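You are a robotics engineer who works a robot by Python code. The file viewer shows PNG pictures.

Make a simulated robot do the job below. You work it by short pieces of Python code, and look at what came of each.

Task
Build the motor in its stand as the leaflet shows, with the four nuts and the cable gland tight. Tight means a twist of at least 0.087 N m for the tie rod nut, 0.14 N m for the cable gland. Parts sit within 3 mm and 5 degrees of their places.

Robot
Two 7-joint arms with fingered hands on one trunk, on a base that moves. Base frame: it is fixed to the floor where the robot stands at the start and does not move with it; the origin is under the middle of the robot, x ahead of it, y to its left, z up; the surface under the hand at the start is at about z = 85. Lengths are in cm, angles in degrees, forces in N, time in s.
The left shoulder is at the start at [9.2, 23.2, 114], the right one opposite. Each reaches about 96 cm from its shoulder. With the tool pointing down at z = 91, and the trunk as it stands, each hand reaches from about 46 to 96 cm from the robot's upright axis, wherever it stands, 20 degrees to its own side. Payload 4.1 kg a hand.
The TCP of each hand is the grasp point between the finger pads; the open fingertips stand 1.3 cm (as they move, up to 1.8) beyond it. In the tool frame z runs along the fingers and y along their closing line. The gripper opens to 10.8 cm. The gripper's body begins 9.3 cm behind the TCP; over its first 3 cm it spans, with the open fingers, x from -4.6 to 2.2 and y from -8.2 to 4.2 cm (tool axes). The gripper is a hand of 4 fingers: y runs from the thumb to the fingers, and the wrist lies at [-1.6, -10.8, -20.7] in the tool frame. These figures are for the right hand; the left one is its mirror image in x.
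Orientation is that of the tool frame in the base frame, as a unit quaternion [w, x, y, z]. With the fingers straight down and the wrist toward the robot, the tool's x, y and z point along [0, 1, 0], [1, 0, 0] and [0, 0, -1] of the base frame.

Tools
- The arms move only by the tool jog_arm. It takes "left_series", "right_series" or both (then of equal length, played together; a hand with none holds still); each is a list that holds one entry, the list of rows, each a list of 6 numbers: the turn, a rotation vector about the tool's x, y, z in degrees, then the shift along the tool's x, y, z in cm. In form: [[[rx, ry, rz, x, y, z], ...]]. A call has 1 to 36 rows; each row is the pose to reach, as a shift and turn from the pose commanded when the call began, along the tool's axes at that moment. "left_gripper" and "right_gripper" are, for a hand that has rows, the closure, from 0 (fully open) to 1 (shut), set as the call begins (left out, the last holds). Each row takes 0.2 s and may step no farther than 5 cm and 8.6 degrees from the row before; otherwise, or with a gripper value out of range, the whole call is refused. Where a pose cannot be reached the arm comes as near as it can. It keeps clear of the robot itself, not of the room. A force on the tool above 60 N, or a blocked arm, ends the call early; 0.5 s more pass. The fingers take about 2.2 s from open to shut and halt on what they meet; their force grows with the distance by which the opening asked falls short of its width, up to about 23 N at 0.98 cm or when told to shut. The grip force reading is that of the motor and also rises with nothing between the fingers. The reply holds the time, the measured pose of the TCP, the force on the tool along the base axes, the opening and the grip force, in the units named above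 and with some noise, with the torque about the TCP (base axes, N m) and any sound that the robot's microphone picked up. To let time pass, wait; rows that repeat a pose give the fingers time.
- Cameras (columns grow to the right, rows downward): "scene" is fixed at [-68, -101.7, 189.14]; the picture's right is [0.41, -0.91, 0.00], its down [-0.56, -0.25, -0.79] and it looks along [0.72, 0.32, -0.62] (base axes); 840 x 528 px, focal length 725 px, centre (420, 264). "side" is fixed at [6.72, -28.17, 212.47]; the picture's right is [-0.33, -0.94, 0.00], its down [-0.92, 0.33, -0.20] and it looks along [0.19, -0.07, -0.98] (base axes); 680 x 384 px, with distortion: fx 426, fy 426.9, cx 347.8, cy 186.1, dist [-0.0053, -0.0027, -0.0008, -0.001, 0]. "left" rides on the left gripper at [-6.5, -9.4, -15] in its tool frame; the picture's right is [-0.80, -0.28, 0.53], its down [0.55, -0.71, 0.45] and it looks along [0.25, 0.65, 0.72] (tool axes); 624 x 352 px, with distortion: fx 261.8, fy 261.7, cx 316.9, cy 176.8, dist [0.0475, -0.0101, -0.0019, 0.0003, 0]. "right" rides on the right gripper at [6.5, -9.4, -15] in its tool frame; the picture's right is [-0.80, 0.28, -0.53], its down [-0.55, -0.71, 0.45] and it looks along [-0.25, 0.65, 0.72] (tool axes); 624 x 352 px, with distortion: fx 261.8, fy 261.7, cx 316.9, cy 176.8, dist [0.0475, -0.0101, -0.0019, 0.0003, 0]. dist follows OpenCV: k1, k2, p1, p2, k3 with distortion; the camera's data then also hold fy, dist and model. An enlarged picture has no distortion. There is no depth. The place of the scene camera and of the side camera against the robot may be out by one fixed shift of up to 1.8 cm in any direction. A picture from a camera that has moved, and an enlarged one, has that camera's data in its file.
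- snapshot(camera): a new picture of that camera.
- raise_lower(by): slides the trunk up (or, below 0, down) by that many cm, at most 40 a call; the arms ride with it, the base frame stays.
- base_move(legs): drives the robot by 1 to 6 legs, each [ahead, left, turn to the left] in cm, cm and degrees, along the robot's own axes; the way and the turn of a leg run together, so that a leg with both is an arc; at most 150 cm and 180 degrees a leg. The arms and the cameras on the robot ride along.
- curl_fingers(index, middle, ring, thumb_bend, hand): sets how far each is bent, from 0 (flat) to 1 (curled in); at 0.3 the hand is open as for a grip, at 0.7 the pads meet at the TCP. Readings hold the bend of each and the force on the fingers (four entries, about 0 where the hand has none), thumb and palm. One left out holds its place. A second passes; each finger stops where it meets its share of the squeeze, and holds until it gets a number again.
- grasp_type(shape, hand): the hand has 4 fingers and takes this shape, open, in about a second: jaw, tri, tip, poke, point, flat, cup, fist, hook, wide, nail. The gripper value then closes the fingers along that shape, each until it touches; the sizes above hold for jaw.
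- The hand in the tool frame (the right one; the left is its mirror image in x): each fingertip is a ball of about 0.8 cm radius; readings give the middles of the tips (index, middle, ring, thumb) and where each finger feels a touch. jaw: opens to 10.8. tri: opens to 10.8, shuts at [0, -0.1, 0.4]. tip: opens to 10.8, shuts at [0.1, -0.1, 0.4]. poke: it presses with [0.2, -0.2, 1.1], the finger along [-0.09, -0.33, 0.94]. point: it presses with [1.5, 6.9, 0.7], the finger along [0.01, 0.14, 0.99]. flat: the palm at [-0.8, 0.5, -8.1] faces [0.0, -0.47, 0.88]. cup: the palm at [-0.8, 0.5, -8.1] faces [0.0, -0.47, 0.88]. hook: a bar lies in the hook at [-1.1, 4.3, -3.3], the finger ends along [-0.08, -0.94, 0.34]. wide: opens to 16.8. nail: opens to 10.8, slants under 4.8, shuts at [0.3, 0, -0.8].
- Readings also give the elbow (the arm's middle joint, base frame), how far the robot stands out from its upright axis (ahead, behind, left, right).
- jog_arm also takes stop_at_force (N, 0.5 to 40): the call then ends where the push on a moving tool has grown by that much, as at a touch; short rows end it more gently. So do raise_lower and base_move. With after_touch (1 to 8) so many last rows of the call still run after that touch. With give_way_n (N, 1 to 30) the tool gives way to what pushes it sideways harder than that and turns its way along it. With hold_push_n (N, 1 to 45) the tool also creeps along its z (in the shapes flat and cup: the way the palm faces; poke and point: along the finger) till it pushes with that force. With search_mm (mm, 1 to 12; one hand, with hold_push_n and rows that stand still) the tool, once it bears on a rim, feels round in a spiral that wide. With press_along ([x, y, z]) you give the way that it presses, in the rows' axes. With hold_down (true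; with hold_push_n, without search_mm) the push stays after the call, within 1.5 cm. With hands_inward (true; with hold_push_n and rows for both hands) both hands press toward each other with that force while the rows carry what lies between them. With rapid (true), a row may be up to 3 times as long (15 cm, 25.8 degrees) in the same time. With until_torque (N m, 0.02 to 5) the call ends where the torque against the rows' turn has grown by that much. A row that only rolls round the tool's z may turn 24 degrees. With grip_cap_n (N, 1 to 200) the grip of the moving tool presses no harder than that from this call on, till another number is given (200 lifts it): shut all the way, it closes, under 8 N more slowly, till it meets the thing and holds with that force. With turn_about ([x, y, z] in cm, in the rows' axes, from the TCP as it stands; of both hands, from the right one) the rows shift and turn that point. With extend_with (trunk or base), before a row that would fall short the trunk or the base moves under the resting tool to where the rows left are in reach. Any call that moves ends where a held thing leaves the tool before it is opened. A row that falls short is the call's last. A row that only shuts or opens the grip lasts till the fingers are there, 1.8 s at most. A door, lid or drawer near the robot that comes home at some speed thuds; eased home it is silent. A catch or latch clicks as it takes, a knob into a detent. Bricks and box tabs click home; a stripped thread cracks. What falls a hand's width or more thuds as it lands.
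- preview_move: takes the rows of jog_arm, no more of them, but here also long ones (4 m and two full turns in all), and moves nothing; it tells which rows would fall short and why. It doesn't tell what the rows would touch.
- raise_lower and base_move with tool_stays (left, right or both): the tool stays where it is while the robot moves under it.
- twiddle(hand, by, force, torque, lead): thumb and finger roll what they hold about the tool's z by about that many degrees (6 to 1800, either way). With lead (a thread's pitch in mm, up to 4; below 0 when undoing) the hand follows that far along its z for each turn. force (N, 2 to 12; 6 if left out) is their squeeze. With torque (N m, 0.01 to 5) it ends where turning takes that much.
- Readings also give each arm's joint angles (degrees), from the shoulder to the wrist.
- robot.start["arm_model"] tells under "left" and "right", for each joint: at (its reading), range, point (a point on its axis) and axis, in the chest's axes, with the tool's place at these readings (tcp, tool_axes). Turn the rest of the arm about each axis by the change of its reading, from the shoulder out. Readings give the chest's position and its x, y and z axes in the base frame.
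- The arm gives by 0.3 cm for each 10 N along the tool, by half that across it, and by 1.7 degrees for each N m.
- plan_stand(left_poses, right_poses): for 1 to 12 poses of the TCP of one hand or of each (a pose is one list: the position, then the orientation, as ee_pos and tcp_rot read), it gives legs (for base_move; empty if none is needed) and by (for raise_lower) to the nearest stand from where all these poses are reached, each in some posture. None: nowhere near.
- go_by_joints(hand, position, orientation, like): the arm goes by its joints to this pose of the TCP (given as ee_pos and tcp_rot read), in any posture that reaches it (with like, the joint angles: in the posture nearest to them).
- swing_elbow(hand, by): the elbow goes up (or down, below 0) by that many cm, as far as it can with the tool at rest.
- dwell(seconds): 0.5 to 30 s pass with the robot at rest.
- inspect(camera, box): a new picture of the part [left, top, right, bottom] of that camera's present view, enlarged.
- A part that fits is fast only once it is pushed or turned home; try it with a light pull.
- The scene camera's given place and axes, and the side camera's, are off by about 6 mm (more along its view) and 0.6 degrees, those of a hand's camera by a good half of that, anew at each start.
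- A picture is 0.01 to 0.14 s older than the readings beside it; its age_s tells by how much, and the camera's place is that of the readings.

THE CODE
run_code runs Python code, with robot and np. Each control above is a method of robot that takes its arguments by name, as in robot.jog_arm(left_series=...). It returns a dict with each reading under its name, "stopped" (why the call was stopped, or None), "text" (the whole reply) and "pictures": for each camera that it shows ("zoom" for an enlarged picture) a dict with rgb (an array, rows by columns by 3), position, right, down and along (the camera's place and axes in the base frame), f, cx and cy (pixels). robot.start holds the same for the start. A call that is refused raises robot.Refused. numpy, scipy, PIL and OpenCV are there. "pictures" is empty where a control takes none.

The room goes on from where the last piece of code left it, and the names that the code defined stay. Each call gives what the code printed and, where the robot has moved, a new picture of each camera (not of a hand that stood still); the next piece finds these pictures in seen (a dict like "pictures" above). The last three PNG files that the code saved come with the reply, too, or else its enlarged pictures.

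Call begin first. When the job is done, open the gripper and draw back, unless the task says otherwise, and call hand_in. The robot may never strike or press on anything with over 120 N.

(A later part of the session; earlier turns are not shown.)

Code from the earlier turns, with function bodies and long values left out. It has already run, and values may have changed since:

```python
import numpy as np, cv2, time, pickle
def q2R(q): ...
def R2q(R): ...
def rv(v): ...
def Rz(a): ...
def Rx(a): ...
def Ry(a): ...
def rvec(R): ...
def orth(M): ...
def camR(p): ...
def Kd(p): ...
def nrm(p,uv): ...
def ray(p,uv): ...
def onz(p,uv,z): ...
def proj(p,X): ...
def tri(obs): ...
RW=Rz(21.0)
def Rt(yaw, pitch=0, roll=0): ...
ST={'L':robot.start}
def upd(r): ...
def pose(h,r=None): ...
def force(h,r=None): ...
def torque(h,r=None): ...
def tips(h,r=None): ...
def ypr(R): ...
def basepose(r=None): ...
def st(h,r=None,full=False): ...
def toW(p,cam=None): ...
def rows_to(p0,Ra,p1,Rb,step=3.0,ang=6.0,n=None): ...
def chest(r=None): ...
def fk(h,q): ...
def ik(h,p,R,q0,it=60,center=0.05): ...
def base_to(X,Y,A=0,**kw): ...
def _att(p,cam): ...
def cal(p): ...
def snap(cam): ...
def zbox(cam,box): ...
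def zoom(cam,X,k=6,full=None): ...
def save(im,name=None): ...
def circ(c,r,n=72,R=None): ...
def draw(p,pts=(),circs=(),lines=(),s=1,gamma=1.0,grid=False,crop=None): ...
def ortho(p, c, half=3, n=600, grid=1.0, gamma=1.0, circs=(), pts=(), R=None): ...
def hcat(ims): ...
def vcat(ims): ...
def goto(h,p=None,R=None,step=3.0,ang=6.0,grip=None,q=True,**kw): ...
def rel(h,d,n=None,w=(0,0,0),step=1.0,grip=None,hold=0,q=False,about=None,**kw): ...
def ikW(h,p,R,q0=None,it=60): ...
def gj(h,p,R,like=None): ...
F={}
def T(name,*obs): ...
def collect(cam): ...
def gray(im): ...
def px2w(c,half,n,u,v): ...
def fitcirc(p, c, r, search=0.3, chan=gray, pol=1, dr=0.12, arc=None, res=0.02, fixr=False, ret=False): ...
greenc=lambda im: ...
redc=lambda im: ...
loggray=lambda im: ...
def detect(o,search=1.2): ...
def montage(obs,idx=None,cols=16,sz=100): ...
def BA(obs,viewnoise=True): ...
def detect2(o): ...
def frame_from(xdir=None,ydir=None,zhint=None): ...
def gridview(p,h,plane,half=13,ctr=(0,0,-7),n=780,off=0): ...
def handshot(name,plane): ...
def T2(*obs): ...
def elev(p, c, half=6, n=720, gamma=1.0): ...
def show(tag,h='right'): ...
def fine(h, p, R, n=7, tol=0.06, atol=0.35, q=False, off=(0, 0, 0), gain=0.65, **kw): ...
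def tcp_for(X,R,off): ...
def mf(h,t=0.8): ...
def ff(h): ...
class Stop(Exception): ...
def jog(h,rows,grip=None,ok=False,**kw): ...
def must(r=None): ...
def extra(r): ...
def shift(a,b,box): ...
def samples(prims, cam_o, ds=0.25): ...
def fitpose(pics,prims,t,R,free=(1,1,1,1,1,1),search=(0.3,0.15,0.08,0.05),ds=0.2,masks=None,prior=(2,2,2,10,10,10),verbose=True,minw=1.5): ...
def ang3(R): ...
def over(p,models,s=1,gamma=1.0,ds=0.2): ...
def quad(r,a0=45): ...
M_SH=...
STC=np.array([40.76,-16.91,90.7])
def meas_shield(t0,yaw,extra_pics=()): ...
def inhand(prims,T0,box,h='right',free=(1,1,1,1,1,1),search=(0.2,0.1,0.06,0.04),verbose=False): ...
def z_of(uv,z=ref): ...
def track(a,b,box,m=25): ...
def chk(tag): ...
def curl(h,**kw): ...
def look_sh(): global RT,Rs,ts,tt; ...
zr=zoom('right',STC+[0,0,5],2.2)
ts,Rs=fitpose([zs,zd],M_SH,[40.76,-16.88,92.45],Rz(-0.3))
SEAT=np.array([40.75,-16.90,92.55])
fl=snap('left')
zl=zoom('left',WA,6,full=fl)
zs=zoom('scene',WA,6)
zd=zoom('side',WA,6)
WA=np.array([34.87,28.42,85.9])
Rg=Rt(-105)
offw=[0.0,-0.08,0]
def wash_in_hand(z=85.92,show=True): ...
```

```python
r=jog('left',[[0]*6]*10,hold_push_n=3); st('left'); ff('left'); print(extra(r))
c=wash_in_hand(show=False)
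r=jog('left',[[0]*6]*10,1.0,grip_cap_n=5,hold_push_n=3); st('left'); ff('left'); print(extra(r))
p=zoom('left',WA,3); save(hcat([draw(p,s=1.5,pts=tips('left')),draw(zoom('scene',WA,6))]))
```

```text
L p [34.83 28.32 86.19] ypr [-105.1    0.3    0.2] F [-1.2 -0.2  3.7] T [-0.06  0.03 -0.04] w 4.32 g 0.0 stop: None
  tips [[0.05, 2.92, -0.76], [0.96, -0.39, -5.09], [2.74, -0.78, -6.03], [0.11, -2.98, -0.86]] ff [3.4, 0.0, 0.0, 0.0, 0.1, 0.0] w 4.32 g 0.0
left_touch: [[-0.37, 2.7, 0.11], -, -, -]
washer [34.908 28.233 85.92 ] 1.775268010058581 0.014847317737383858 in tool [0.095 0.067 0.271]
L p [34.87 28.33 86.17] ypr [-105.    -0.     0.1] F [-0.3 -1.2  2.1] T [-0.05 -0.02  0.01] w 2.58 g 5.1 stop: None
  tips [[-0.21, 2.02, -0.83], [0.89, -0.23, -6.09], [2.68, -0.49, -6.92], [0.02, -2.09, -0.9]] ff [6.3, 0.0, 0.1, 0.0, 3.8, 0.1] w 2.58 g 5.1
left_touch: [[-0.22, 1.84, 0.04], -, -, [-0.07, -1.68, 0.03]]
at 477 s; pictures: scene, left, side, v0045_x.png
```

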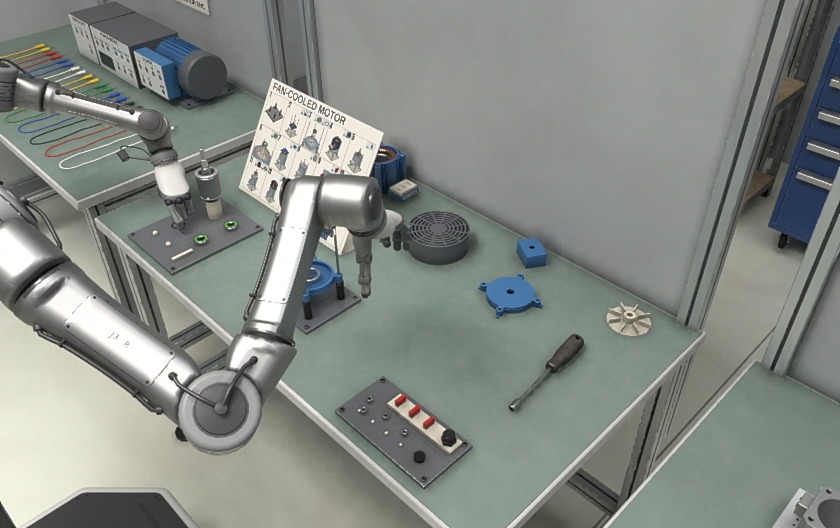

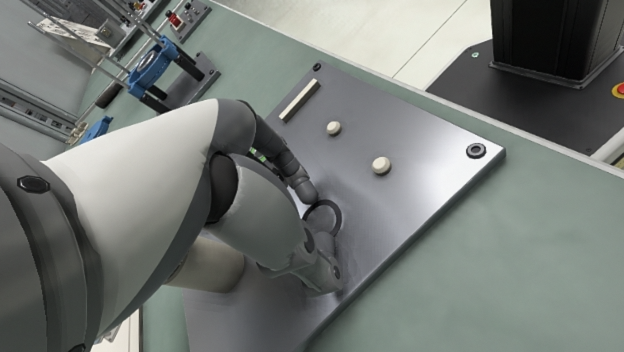

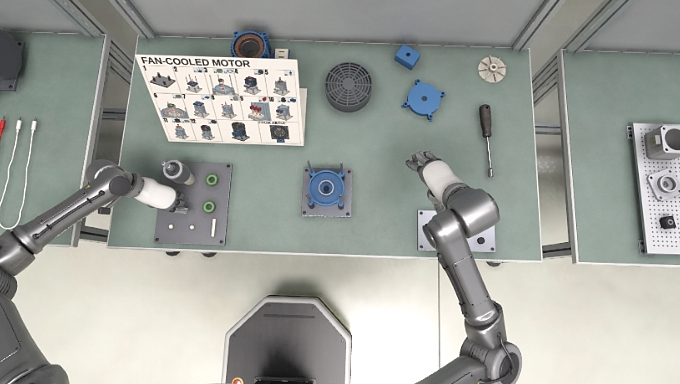

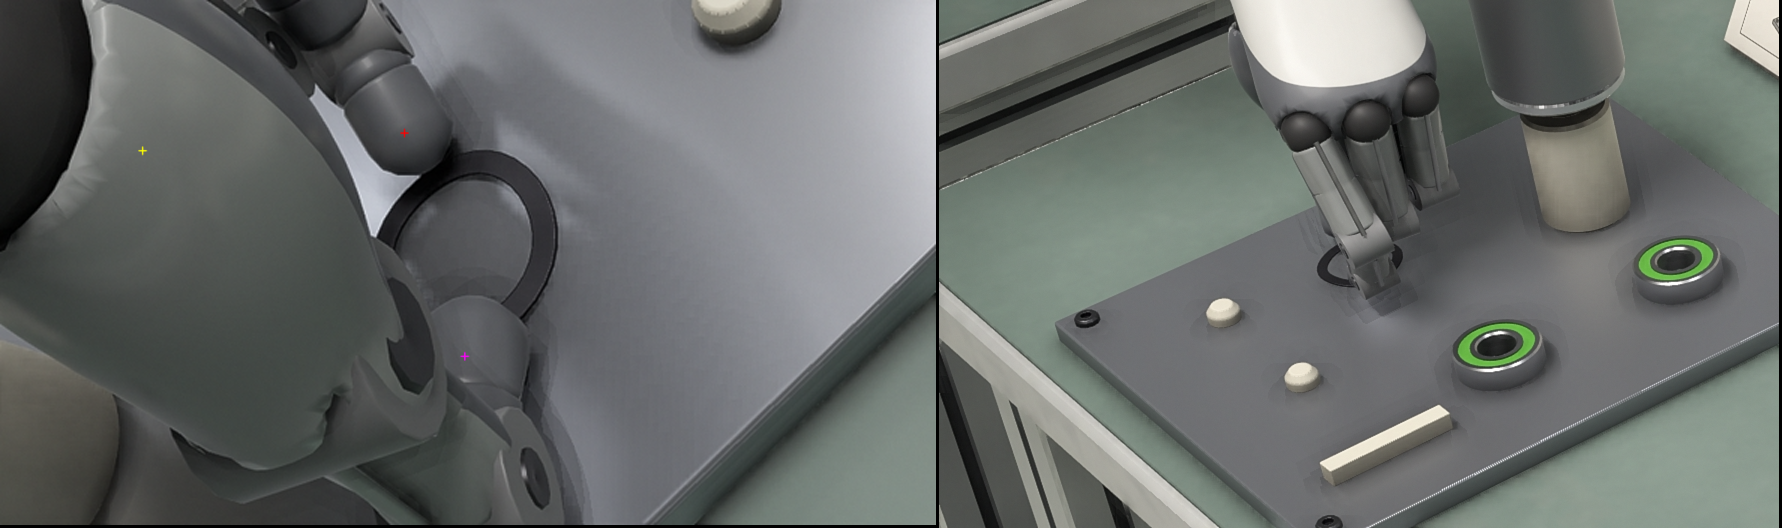

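```python
rel('left',[0,0,1.6],n=2,hold=2,ok=True); ff('left')
P0,R=pose('left'); p=zoom('left',P0,3); save(hcat([draw(p,s=1.5,pts=tips('left'),circs=[(P0,1.71)]),draw(zoom('scene',WA,6))]))
```

```text
L p [34.87 28.4  87.63] ypr [-105.    -0.2    0.2] F [-0.2  0.5 -0.4] T [ 0.04 -0.07  0.02] w 2.52 g 2.3 stop: None
    left_touch: [[0.04, 1.8, 0.0], -, -, [-0.13, -1.7, -0.06]]
  tips [[-0.15, 2.05, -0.63], [0.92, -0.39, -5.77], [2.66, -0.57, -6.58], [0.02, -2.09, -0.9]] ff [2.6, 0.0, 0.0, 0.0, 2.3, 0.0] w 2.52 g 2.3
at 478 s; pictures: scene, left, side, v0046_x.png
```

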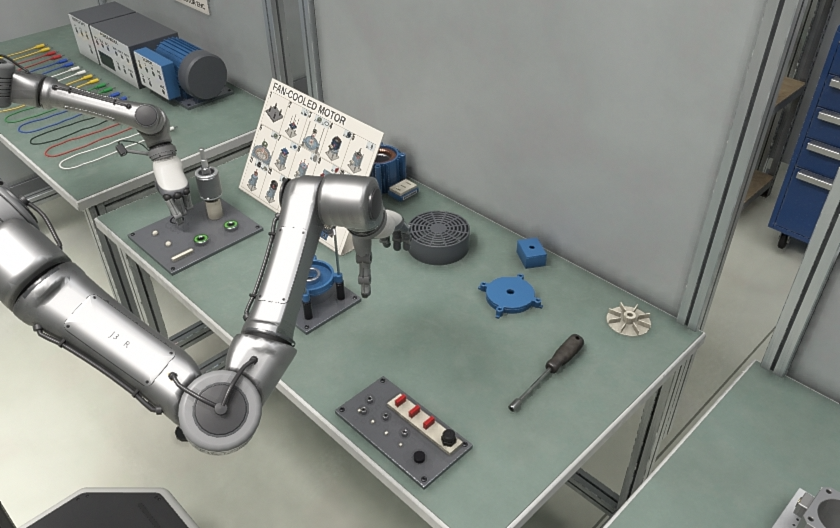

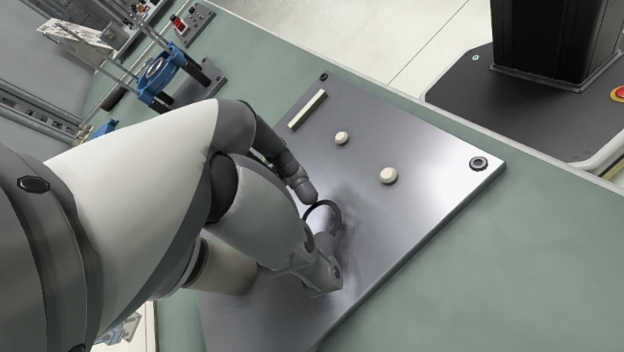

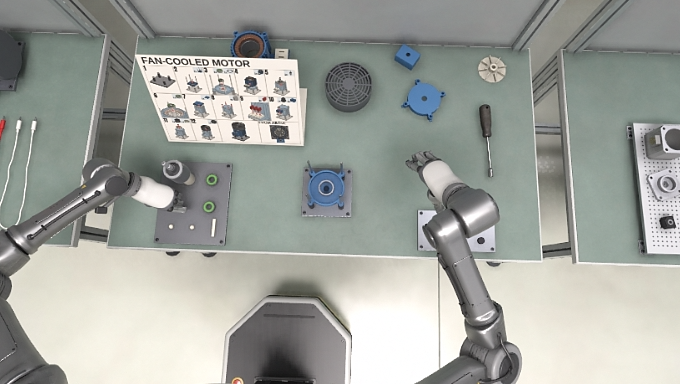

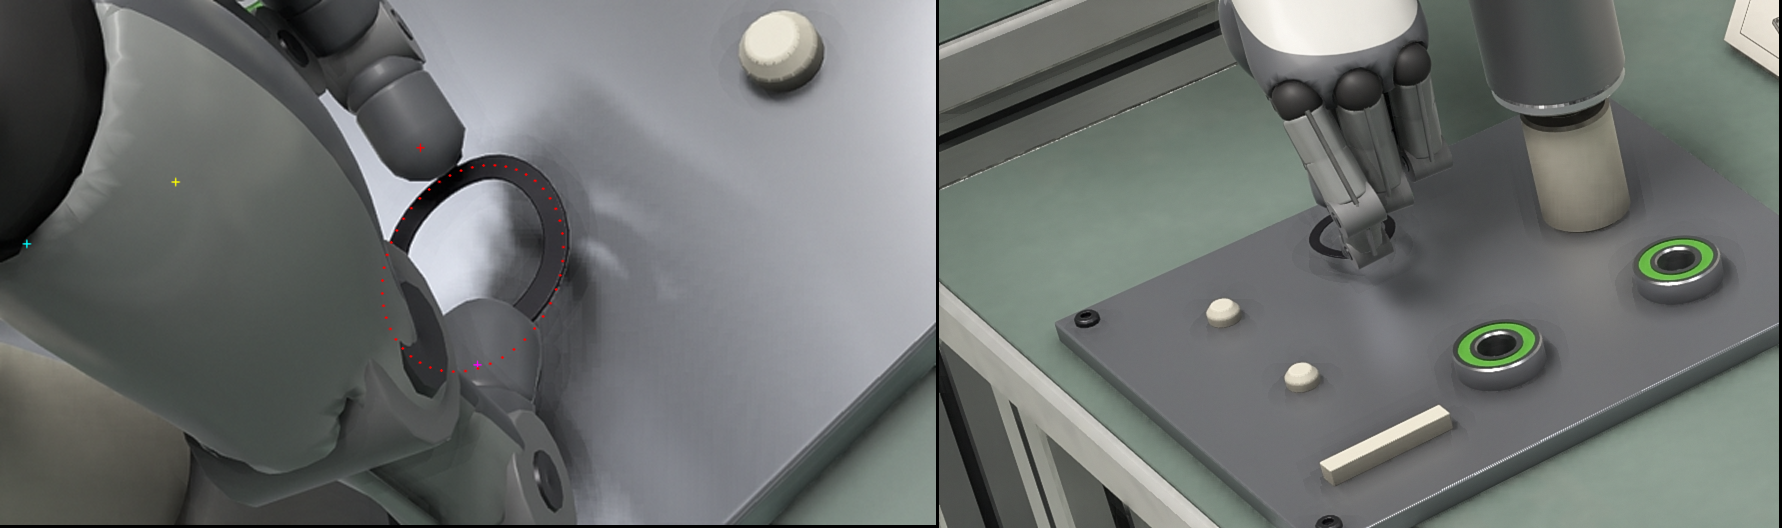

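```python
print(mf('left',3)); ff('left'); print(extra(ST['L']))
M_WA=[('c',[0,0,0],1.715),('c',[0,0,0],1.30)]
def wash_tool(show=True,name='w'):
    P0,R=pose('left'); p=zoom('left',P0,3.5); c,r_,e,im=fitcirc(p,P0+R@[0,0,0.02],1.71,0.3,loggray,1,dr=0.1,ret=True,fixr=True); P0,R=p['hand']; o=R.T@(c-P0); print('washer in tool',o,e); return o,p
o,p=wash_tool()
rel('left',[0,0,19.5],step=1.2,q=True); o,p=wash_tool()
Rg=Rt(-80)
goto('left',[SEAT[0],SEAT[1],107.2],Rg,step=1.5,ang=3); st('left',full=True); o,p=wash_tool()
fine('left',[SEAT[0],SEAT[1],107],Rg,off=[o[0],o[1],0],tol=0.12)
must(rel('left',[0,0,-9],step=0.8,stop_at_force=2.5))
fine('left',[SEAT[0],SEAT[1],98],Rg,off=[o[0],o[1],0],tol=0.12)
must(rel('left',[0,0,-4],step=0.5,stop_at_force=2.5))
o,p=wash_tool()
save(hcat([draw(p,s=1.5,circs=[(SEAT,2.25),(pose('left')[0]+pose('left')[1]@o,1.71)]),draw(zoom('scene',SEAT+[0,0,4],5))]))
```

```text
[-0.107  0.055  0.02 ]
  tips [[-0.15, 2.05, -0.63], [0.92, -0.39, -5.77], [2.79, -0.67, -6.51], [0.02, -2.09, -0.9]] ff [2.5, 0.0, 0.0, 0.1, 2.4, 0.0] w 2.52 g 3.7
left_touch: [[0.03, 1.76, -0.05], -, -, [-0.08, -1.64, 0.01]]
washer in tool [-0.142  0.119  0.02 ] 0.019650117040167513
washer in tool [-0.132 -0.139  0.02 ] 0.016719087685944718
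L p [ 40.88 -16.85 107.19] ypr [-79.9   0.1  -0.3] F [ 0.4  0.5 -0.8] T [ 0.02 -0.02  0.02] w 2.49 g 2.6 stop: None
   tips [[-0.11, 2.1, -0.74], [0.92, -0.39, -5.77], [2.79, -0.67, -6.51], [-0.06, -2.14, -0.93]] ff [2.8, 0.0, 0.0, 0.0, 2.7, 0.0] bend [0.69, 0.97, 0.99, 0.28] q [79.0, 23.0, -74.7, 91.8, 78.3, -50.0, 4.8] elb [ 26.9  26.1 129.8]
washer in tool [-0.142  0.163  0.021] 0.02242743090751174
fine 5 err [-0.03 -0.01  0.07] L p [ 40.84 -16.73 107.07] ypr [-80.1  -0.1   0.2] F [0.9 0.5 1. ] T [0.04 0.   0.03] w 2.49 g 3.2 stop: None
L p [ 40.88 -16.69  98.05] ypr [-80.   -0.1   0.1] F [ 0.2 -1.1  0.1] T [0.   0.   0.03] w 2.49 g 3.0 stop: None
    left_touch: [[0.07, 1.75, 0.05], -, -, [-0.08, -1.68, -0.02]]
fine 0 err [0.01 0.03 0.05] L p [ 40.88 -16.69  98.05] ypr [-80.   -0.1   0.1] F [ 0.2 -1.1  0.1] T [0.   0.   0.03] w 2.49 g 3.0 stop: None
L p [ 40.9  -16.56  94.06] ypr [-80.1  -0.1   0.1] F [ 0.4 -0.5 -1. ] T [ 0.01 -0.03 -0.01] w 2.49 g 3.5 stop: None
    left_touch: [[0.01, 1.72, -0.06], -, -, [-0.2, -1.71, -0.03]]
washer in tool [0.008 0.179 0.02 ] 0.041594060111290444
at 501 s; pictures: scene, left, side, v0047_x.png
```

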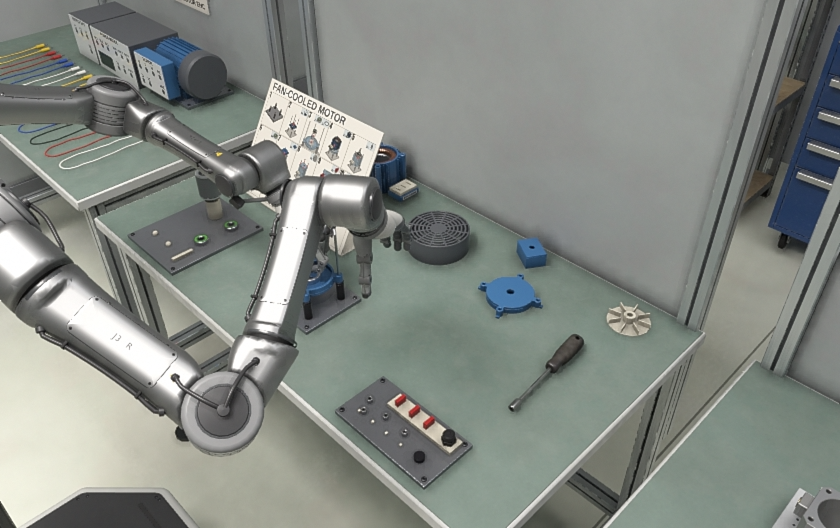

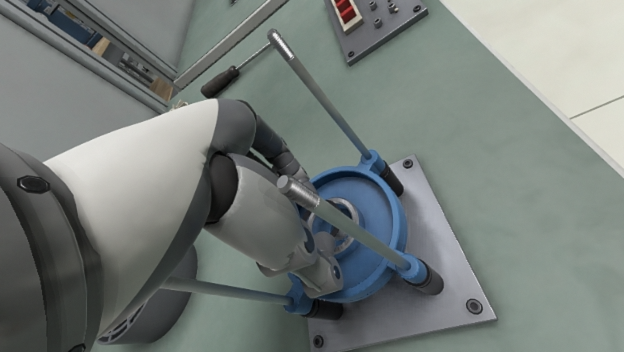

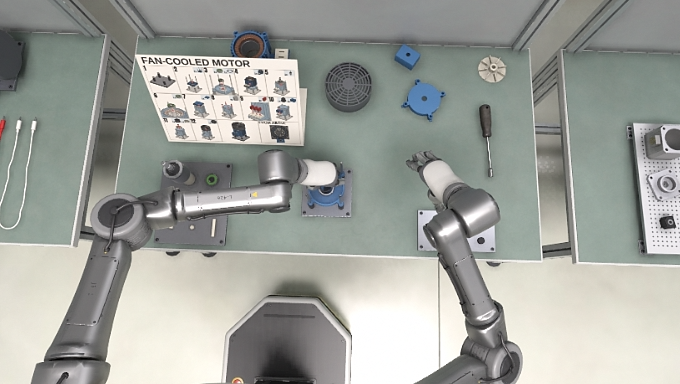

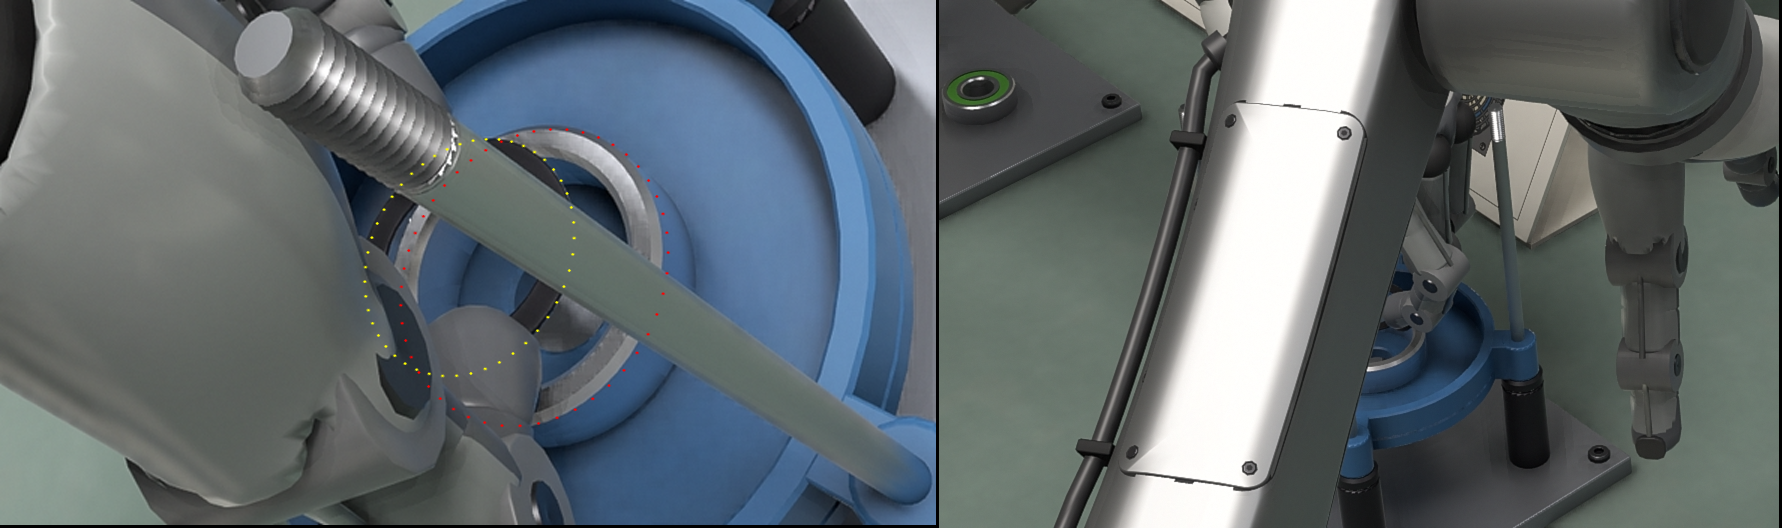

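```python
def seat_in_hand(h,show=False):
    box=[230,60,560,352] if h=='left' else [64,60,394,352]
    p=zbox(h,box); t,R=fitpose([p],M_SH,SEAT,Rz(-0.4),free=(1,1,0,0,0,1),verbose=True); P0,Rr=p['hand']
    if show: save(over(p,[(M_SH,t,R)],s=1.5))
    return t
ow=np.array([-0.03,0.08,0])
t=seat_in_hand('left',True)
fine('left',[t[0],t[1],93.3],Rg,off=ow,tol=0.07)
t=seat_in_hand('left'); P0,Rr=pose('left'); print('err',P0+Rr@ow-t)
r=jog('left',[[0]*6]*8,hold_push_n=2); st('left'); ff('left'); print(extra(r))
t=seat_in_hand('left'); P0,Rr=pose('left'); print('err',P0+Rr@ow-t)
p=zoom('left',SEAT,3.5); save(draw(p,s=1.5))
```

```text
fit t [ 40.82 -16.9   92.55] yaw/tilt [-0.43  0.    0.  ] inliers 282/806
fine 4 err [ 0.05 -0.04 -0.02] L p [ 40.89 -16.86  93.28] ypr [-80.1  -0.2   0.1] F [-0.  -0.5  0. ] T [ 0.01  0.03 -0.04] w 2.49 g 3.3 stop: None
fit t [ 40.8  -17.03  92.55] yaw/tilt [-0.6  0.   0. ] inliers 291/800
err [0.071 0.085 0.73 ]
L p [ 40.85 -16.77  92.77] ypr [-80.1  -0.1  -0. ] F [ 0.2 -0.2  1.9] T [-0.07 -0.01 -0.01] w 2.5 g 3.0 stop: None
  tips [[-0.11, 2.1, -0.74], [0.92, -0.39, -5.77], [2.79, -0.67, -6.51], [-0.06, -2.14, -0.93]] ff [4.5, 0.0, 0.0, 0.0, 4.0, 0.0] w 2.5 g 3.0
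left_touch: [[-0.08, 1.79, 0.02], -, -, [-0.23, -1.72, -0.03]]
fit t [ 40.86 -16.98  92.55] yaw/tilt [-0.42  0.    0.  ] inliers 280/796
err [-0.017  0.125  0.22 ]
at 506 s; pictures: scene, left, side, v0048_x.png, v0049_x.png
```

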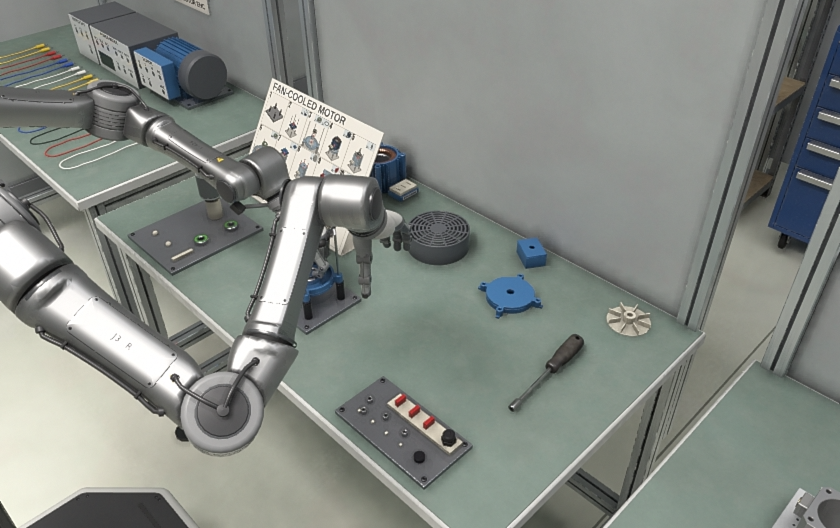

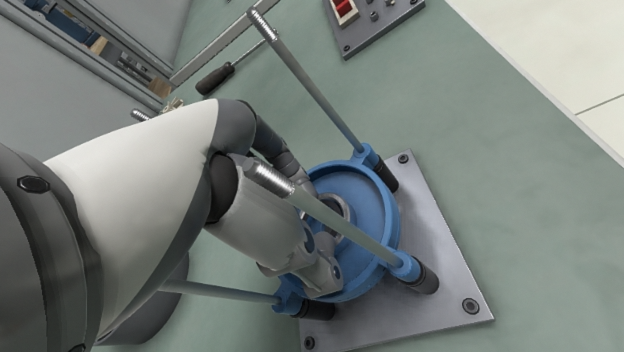

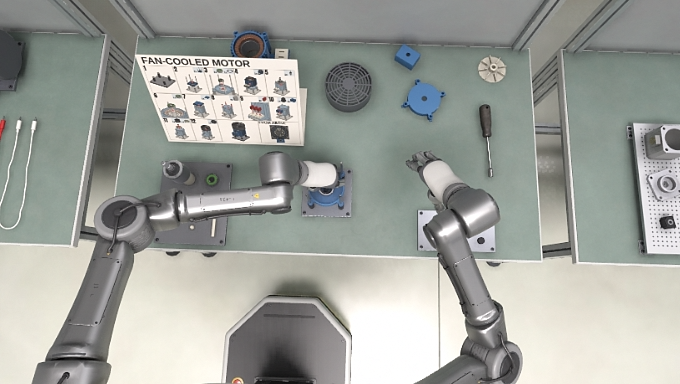

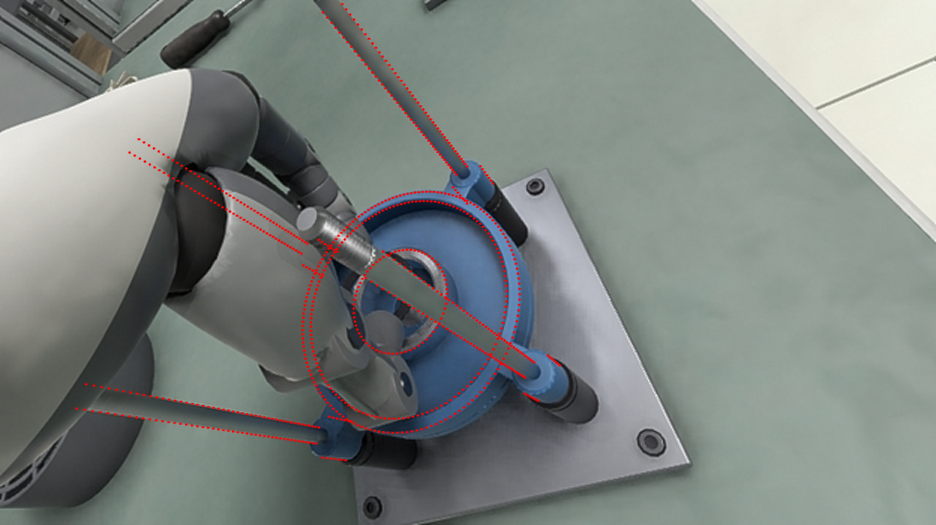

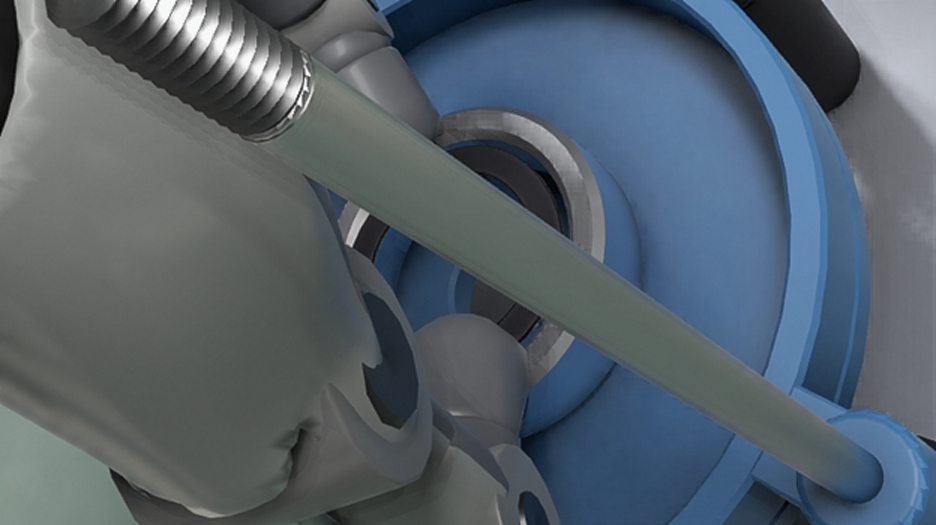

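```python
rel('left',[0,-0.06,0.05],n=1,hold=1)
r=jog('left',[[0]*6]*5,0.66,ok=True); ff('left')
rel('left',[0,0,6],step=0.6,stop_at_force=3); p1=zoom('left',SEAT,4)
rel('left',[0,0,9],step=1,stop_at_force=3); p2=zoom('left',SEAT,6)
save(hcat([draw(p1,s=1.3,gamma=.8),draw(p2,s=1.3,gamma=.8)]))
```

```text
L p [ 40.86 -16.82  92.76] ypr [-80.   -0.3  -0. ] F [-0.4  0.1  3.8] T [0.03 0.03 0.  ] w 2.57 g 5.5 stop: None
    left_touch: [[0.01, 1.7, -0.02], -, -, [-0.32, -1.88, 0.07]]
  tips [[-0.07, 2.64, -0.81], [0.94, -0.32, -5.12], [2.65, -0.81, -5.97], [0.11, -2.67, -0.93]] ff [0.1, 0.0, 0.0, 0.0, 0.1, 0.0] w 3.74 g 0.0
L p [ 40.81 -16.81  98.86] ypr [-80.   -0.2  -0. ] F [-0.2 -0.4 -1.2] T [ 0.02 -0.    0.01] w 3.74 g 0.2 stop: None
L p [ 40.75 -16.77 107.83] ypr [-80.1  -0.1  -0. ] F [-0.7  0.1 -0.3] T [ 0.01 -0.02  0.02] w 3.74 g 0.2 stop: None
at 515 s; pictures: scene, left, side, v0050_x.png
```

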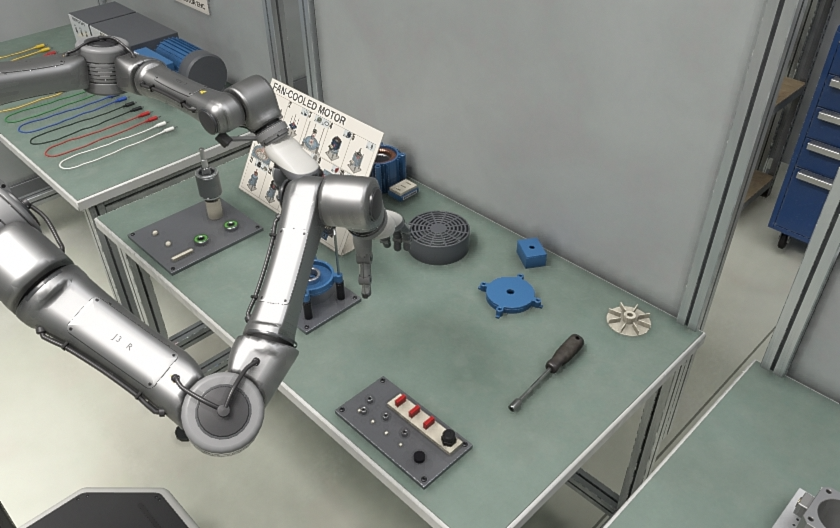

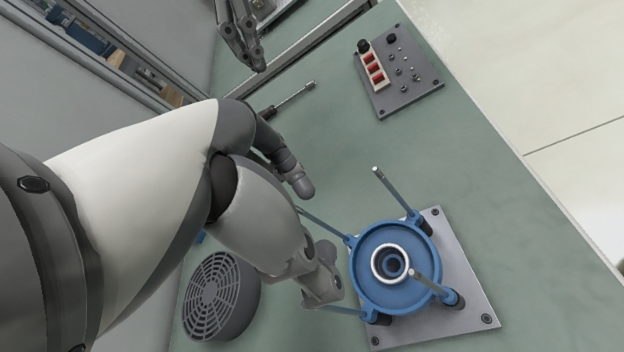

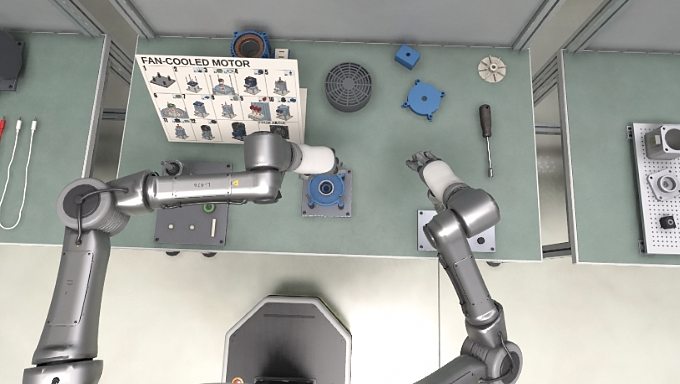

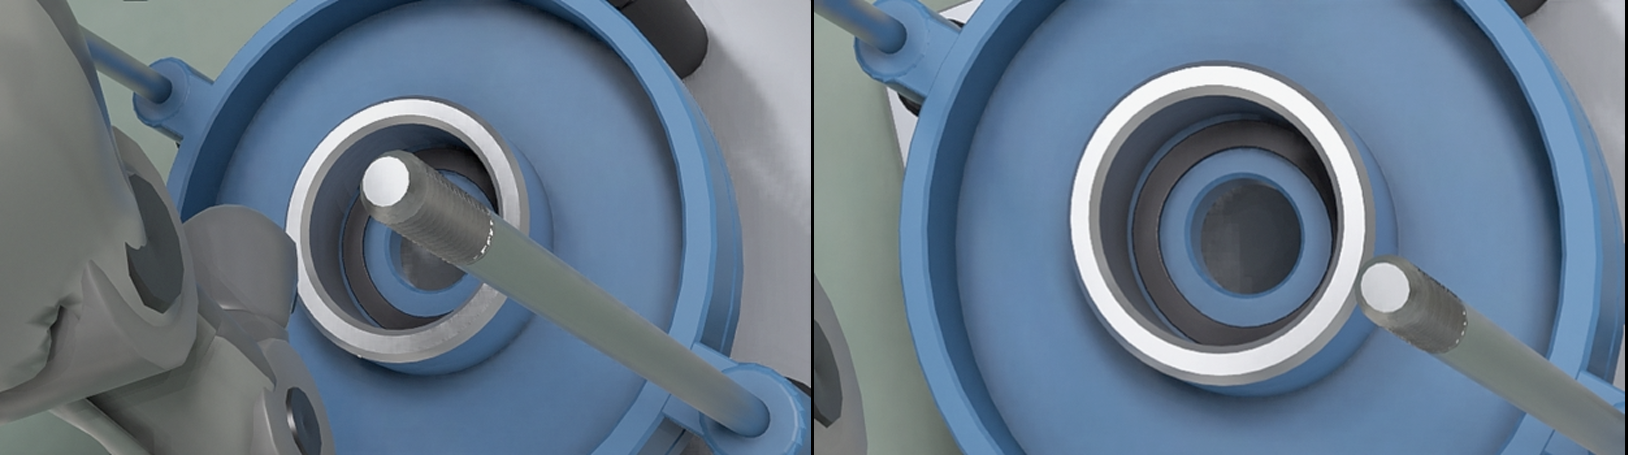

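```python
goto('right',[50,-62,108],Rt(15)); st('right',full=True)
Rg=Rt(-100); B2=F['b2'].copy(); B1=F['b1'].copy()
goto('left',[34,14,108],Rg,step=3,grip=0.58); goto('left',[32,17,97],Rg)
def bearing(c,h='left',k=5,full=None):
    p=zoom(h,c,k,full=full); cc,r_,e,im=fitcirc(p,c,1.5,0.5,greenc,-1,dr=0.2,ret=True); print('bearing',cc,'r',round(r_,3),'e',round(e,3)); return cc,im,p
fl=snap('left'); c2,i2,p2=bearing(B2,full=fl); c1,i1,p1=bearing(B1,full=fl)
save(hcat([draw(fl),ortho(p2,c2,2.2,440,grid=.5),ortho(p1,c1,2.2,440,grid=.5)]))
```

```text
R p [ 50.06 -61.71 107.99] ypr [14.9  0.3  0.2] F [-0.7 -0.2 -1. ] T [-0.02 -0.01  0.01] w 12.38 g 0.1 stop: None
   tips [[1.05, 7.07, 0.02], [-0.92, 7.33, 0.3], [-2.94, 7.08, -0.35], [-0.81, -6.54, 0.02]] ff [0.0, 0.0, 0.0, 0.0, 0.0, 0.1] bend [0.24, 0.24, 0.24, 0.18] q [37.7, 57.7, -4.7, 67.6, 67.1, -74.5, -20.5] elb [  8.4 -53.8 120.9]
bearing [35.157 17.913 86.922] r 1.48 e 0.005
bearing [43.498 17.834 86.944] r 1.479 e 0.005
at 522 s; pictures: scene, right, left, side, v0051_x.png
```

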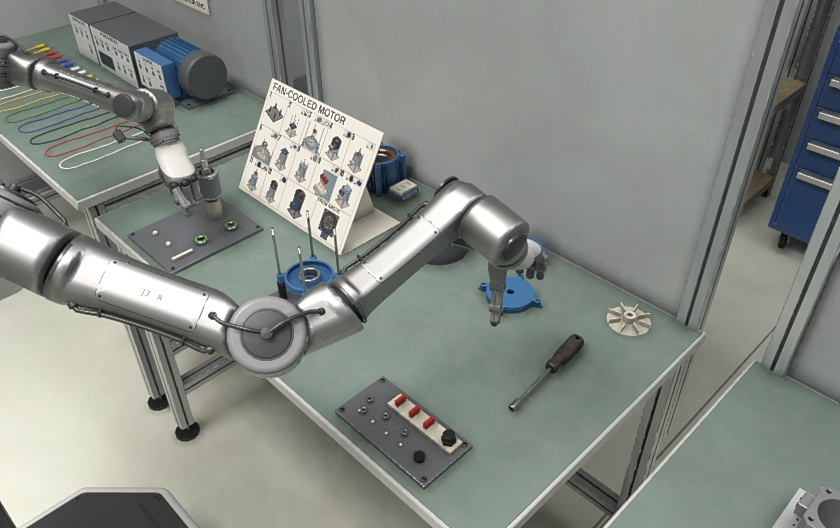

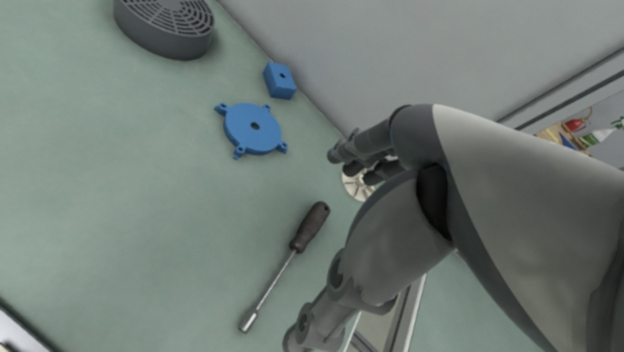

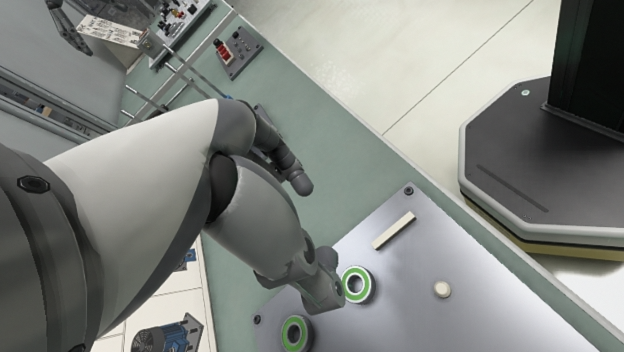

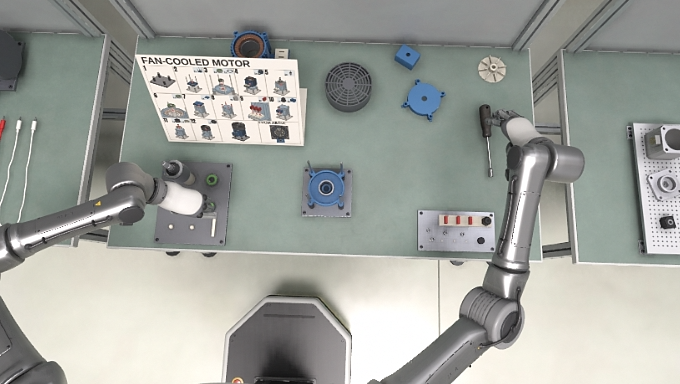

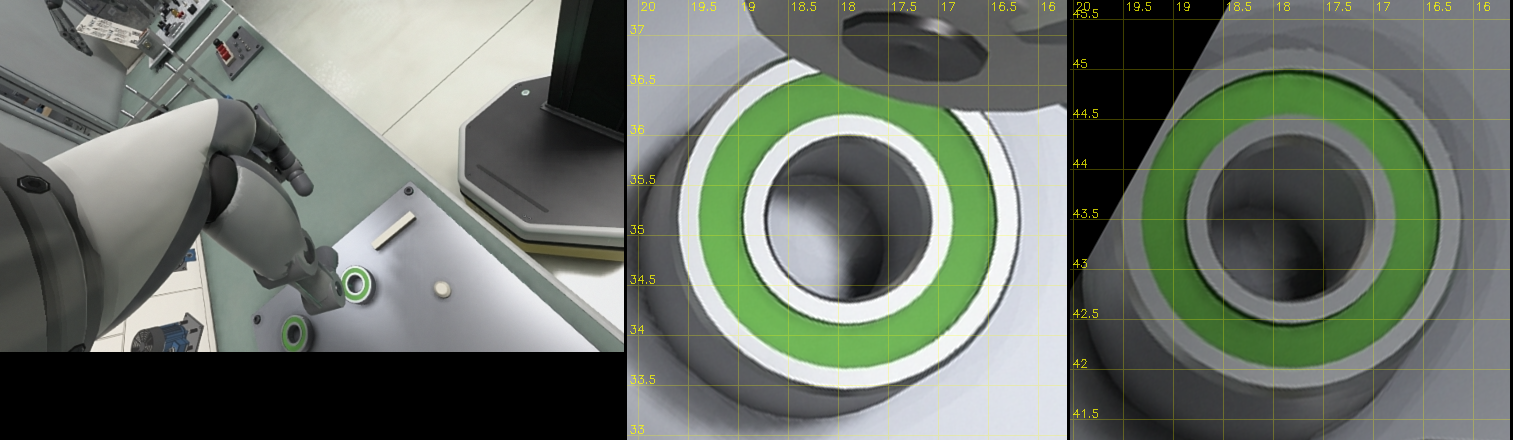

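```python
Rg=Rt(-80); B2=np.array([35.12,17.98,86.92]); ob=np.array([-0.07,-0.03,0])
goto('left',[34,17.5,97],Rg); goto('left',tcp_for([B2[0],B2[1],89.5],Rg,ob),Rg,step=1.5,stop_at_force=3); must()
fine('left',[B2[0],B2[1],88.3],Rg,off=ob,tol=0.08)
c,im,p=bearing(B2,k=4); P0,Rr=p['hand']; print(Rr.T@(c-P0)); ff('left')
fine('left',[c[0],c[1],88.0],Rg,off=ob,tol=0.07)
must(rel('left',[0,0,-1.4],step=0.3,stop_at_force=2.5))
r=jog('left',[[0]*6]*8,hold_push_n=2); st('left'); ff('left'); print(extra(r))
c,im,p=bearing(B2,k=4); P0,Rr=p['hand']; print(Rr.T@(c-P0))
save(hcat([draw(p,s=1.5,pts=tips('left')),im]))
```

```text
fine 2 err [ 0.    0.   -0.01] L p [35.2  17.97 88.29] ypr [-79.9   0.2   0.3] F [ 0.3 -0.4  0.4] T [ 0.01 -0.03 -0.06] w 4.53 g 0.2 stop: None
bearing [35.224 17.828 86.92 ] r 1.488 e 0.006
[-0.006  0.136  1.37 ]
  tips [[0.0, 3.02, -0.69], [0.94, -0.46, -5.07], [2.65, -0.81, -5.97], [0.08, -3.09, -0.95]] ff [0.1, 0.0, 0.0, 0.1, 0.0, 0.0] w 4.53 g 0.2
fine 7 err [-0.03 -0.18 -0.08] L p [35.26 17.63 87.92] ypr [-79.9  -0.1   0.1] F [ 0.5 -0.   0.2] T [-0.02  0.02  0.  ] w 4.53 g 0.0 stop: None
L p [35.24 17.63 86.61] ypr [-79.9  -0.1   0.1] F [ 0.3 -0.6 -0.2] T [-0.03  0.01  0.01] w 4.53 g 0.1 stop: None
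L p [35.34 17.48 86.12] ypr [-79.9  -0.    0. ] F [-0.8  0.2  2.7] T [-0.07 -0.01  0.  ] w 4.53 g 0.1 stop: None
  tips [[-0.01, 3.0, -0.82], [0.94, -0.46, -5.07], [2.65, -0.81, -5.97], [0.08, -3.09, -0.95]] ff [2.2, 0.0, 0.0, 0.0, 0.0, 0.0] w 4.53 g 0.1
left_touch: [[-0.42, 2.8, 0.18], -, -, -]
bearing [35.064 17.724 86.92 ] r 1.486 e 0.006
[-0.233 -0.293 -0.8  ]
at 536 s; pictures: scene, left, side, v0052_x.png
```

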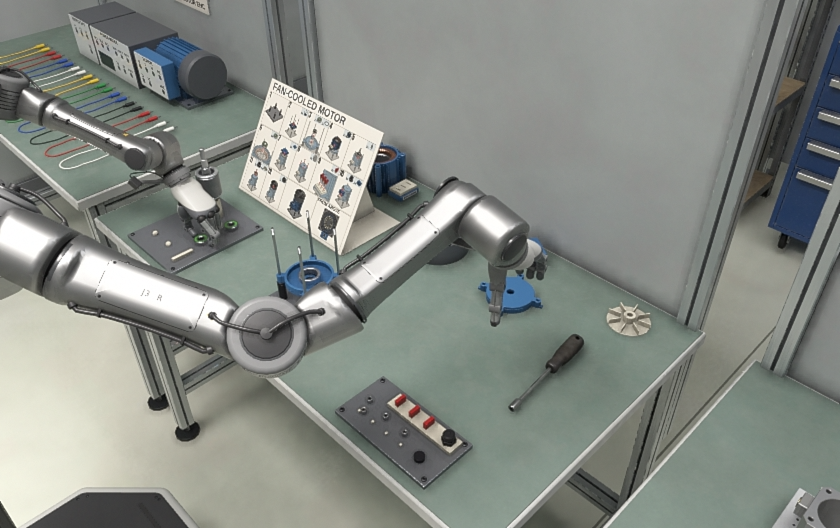

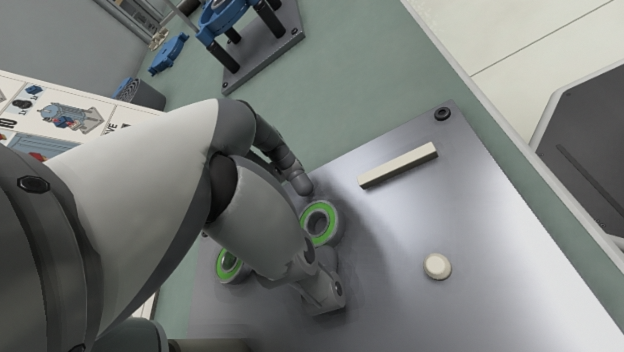

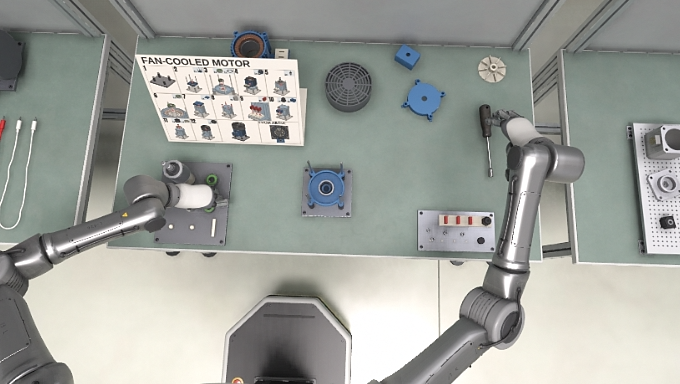

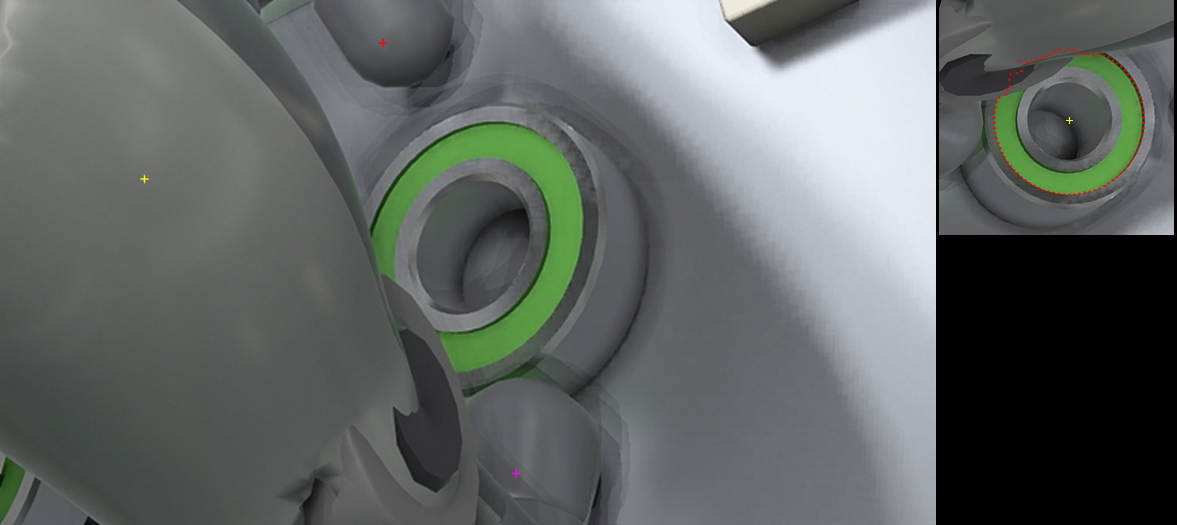

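```python
lib10=r'''
ZOFF={'left':-0.13,'right':0.0}
def pose(h,r=None):
    r=r or ST['L']; return RW@np.array(r[h+'_ee_pos'],float)+np.array([0,0,ZOFF[h]]), RW@q2R(r[h+'_tcp_rot'])
def tshift(h,d,hold=1,**kw):
    r=jog(h,[[0,0,0,*d]]*(1+hold),**kw); return r
def servo(h,meas,want,n=6,tol=0.06,axes=(1,1,0),first=1.0,gain=0.6):
    # meas() gives a point in the tool frame; moves the hand till it is at 'want'
    for i in range(n):
        e=(meas()-np.array(want))*np.array(axes); print('  servo',np.round(e,2))
        if np.linalg.norm(e)<tol: break
        tshift(h,e*(first if (i==0 or np.linalg.norm(e)>0.25) else gain))
    return e
'''
open('lib10.py','w').write(lib10); exec(lib10)
def b_tool(c0):
    p=zoom('left',c0,4); c,r_,e=fitcirc(p,c0,1.48,0.5,greenc,-1,dr=0.12); P0,Rr=p['hand']; return Rr.T@(c-P0)
rel('left',[0,0,0.35],n=1,hold=1)
servo('left',lambda:b_tool(B2),[-0.05,-0.04,0],tol=0.07); st('left')
r=jog('left',[[0]*6]*6,hold_push_n=1.5); st('left'); print(b_tool(B2))
r=jog('left',[[0]*6]*8,1.0,grip_cap_n=5); st('left'); ff('left'); print(extra(r)); print(b_tool(B2))
rel('left',[0,0,1.0],n=3,hold=2); ff('left')
P0,R=pose('left'); p=zoom('left',P0,3); save(hcat([draw(p,s=1.5,pts=tips('left')),draw(zoom('scene',B2,6))]))
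```

```text
L p [35.38 17.66 86.16] ypr [-79.9  -0.1   0.1] F [0.3 0.6 0.6] T [-0.04 -0.01  0.  ] w 4.53 g 0.0 stop: None
  servo [-0.19 -0.15 -0.  ]
  servo [ 0.2  -0.24 -0.  ]
  servo [-0.17  0.1  -0.  ]
  servo [-0.   -0.07 -0.  ]
L p [35.2  17.82 86.28] ypr [-79.9  -0.1   0.1] F [-0.6  0.6  0.8] T [ 0.02  0.02 -0.01] w 4.53 g 0.0 stop: None
L p [35.32 17.92 85.94] ypr [-79.9  -0.    0. ] F [ 0.2 -1.   2.1] T [-0.11  0.01 -0.03] w 4.53 g 0.0 stop: None
[-0.163 -0.045 -0.98 ]
L p [35.31 17.97 86.01] ypr [-79.8  -0.    0. ] F [ 0.3 -0.2  1.2] T [-0.04 -0.   -0.01] w 2.95 g 5.0 stop: None
  tips [[-0.23, 2.23, -0.79], [0.94, -0.2, -6.1], [2.76, -0.58, -7.0], [-0.01, -2.32, -0.93]] ff [6.2, 0.1, 0.0, 0.0, 4.2, 0.0] w 2.95 g 5.0
left_touch: [[-0.29, 1.68, -0.43], -, -, [-0.09, -1.63, -0.88]]
[-0.253  0.186 -0.91 ]
L p [35.19 17.86 86.81] ypr [-79.8  -0.1   0.1] F [ 0.1 -1.7  0.2] T [ 0.    0.   -0.06] w 2.88 g 4.7 stop: None
    left_touch: [[-0.17, 1.67, -0.83], -, -, [0.04, -1.58, -0.85]]
  tips [[-0.23, 2.23, -0.79], [0.94, -0.2, -6.1], [2.76, -0.58, -7.0], [0.04, -2.25, -0.9]] ff [3.9, 0.1, 0.0, 0.0, 4.1, 0.0] w 2.88 g 4.7
at 544 s; pictures: scene, left, side, v0053_x.png
```

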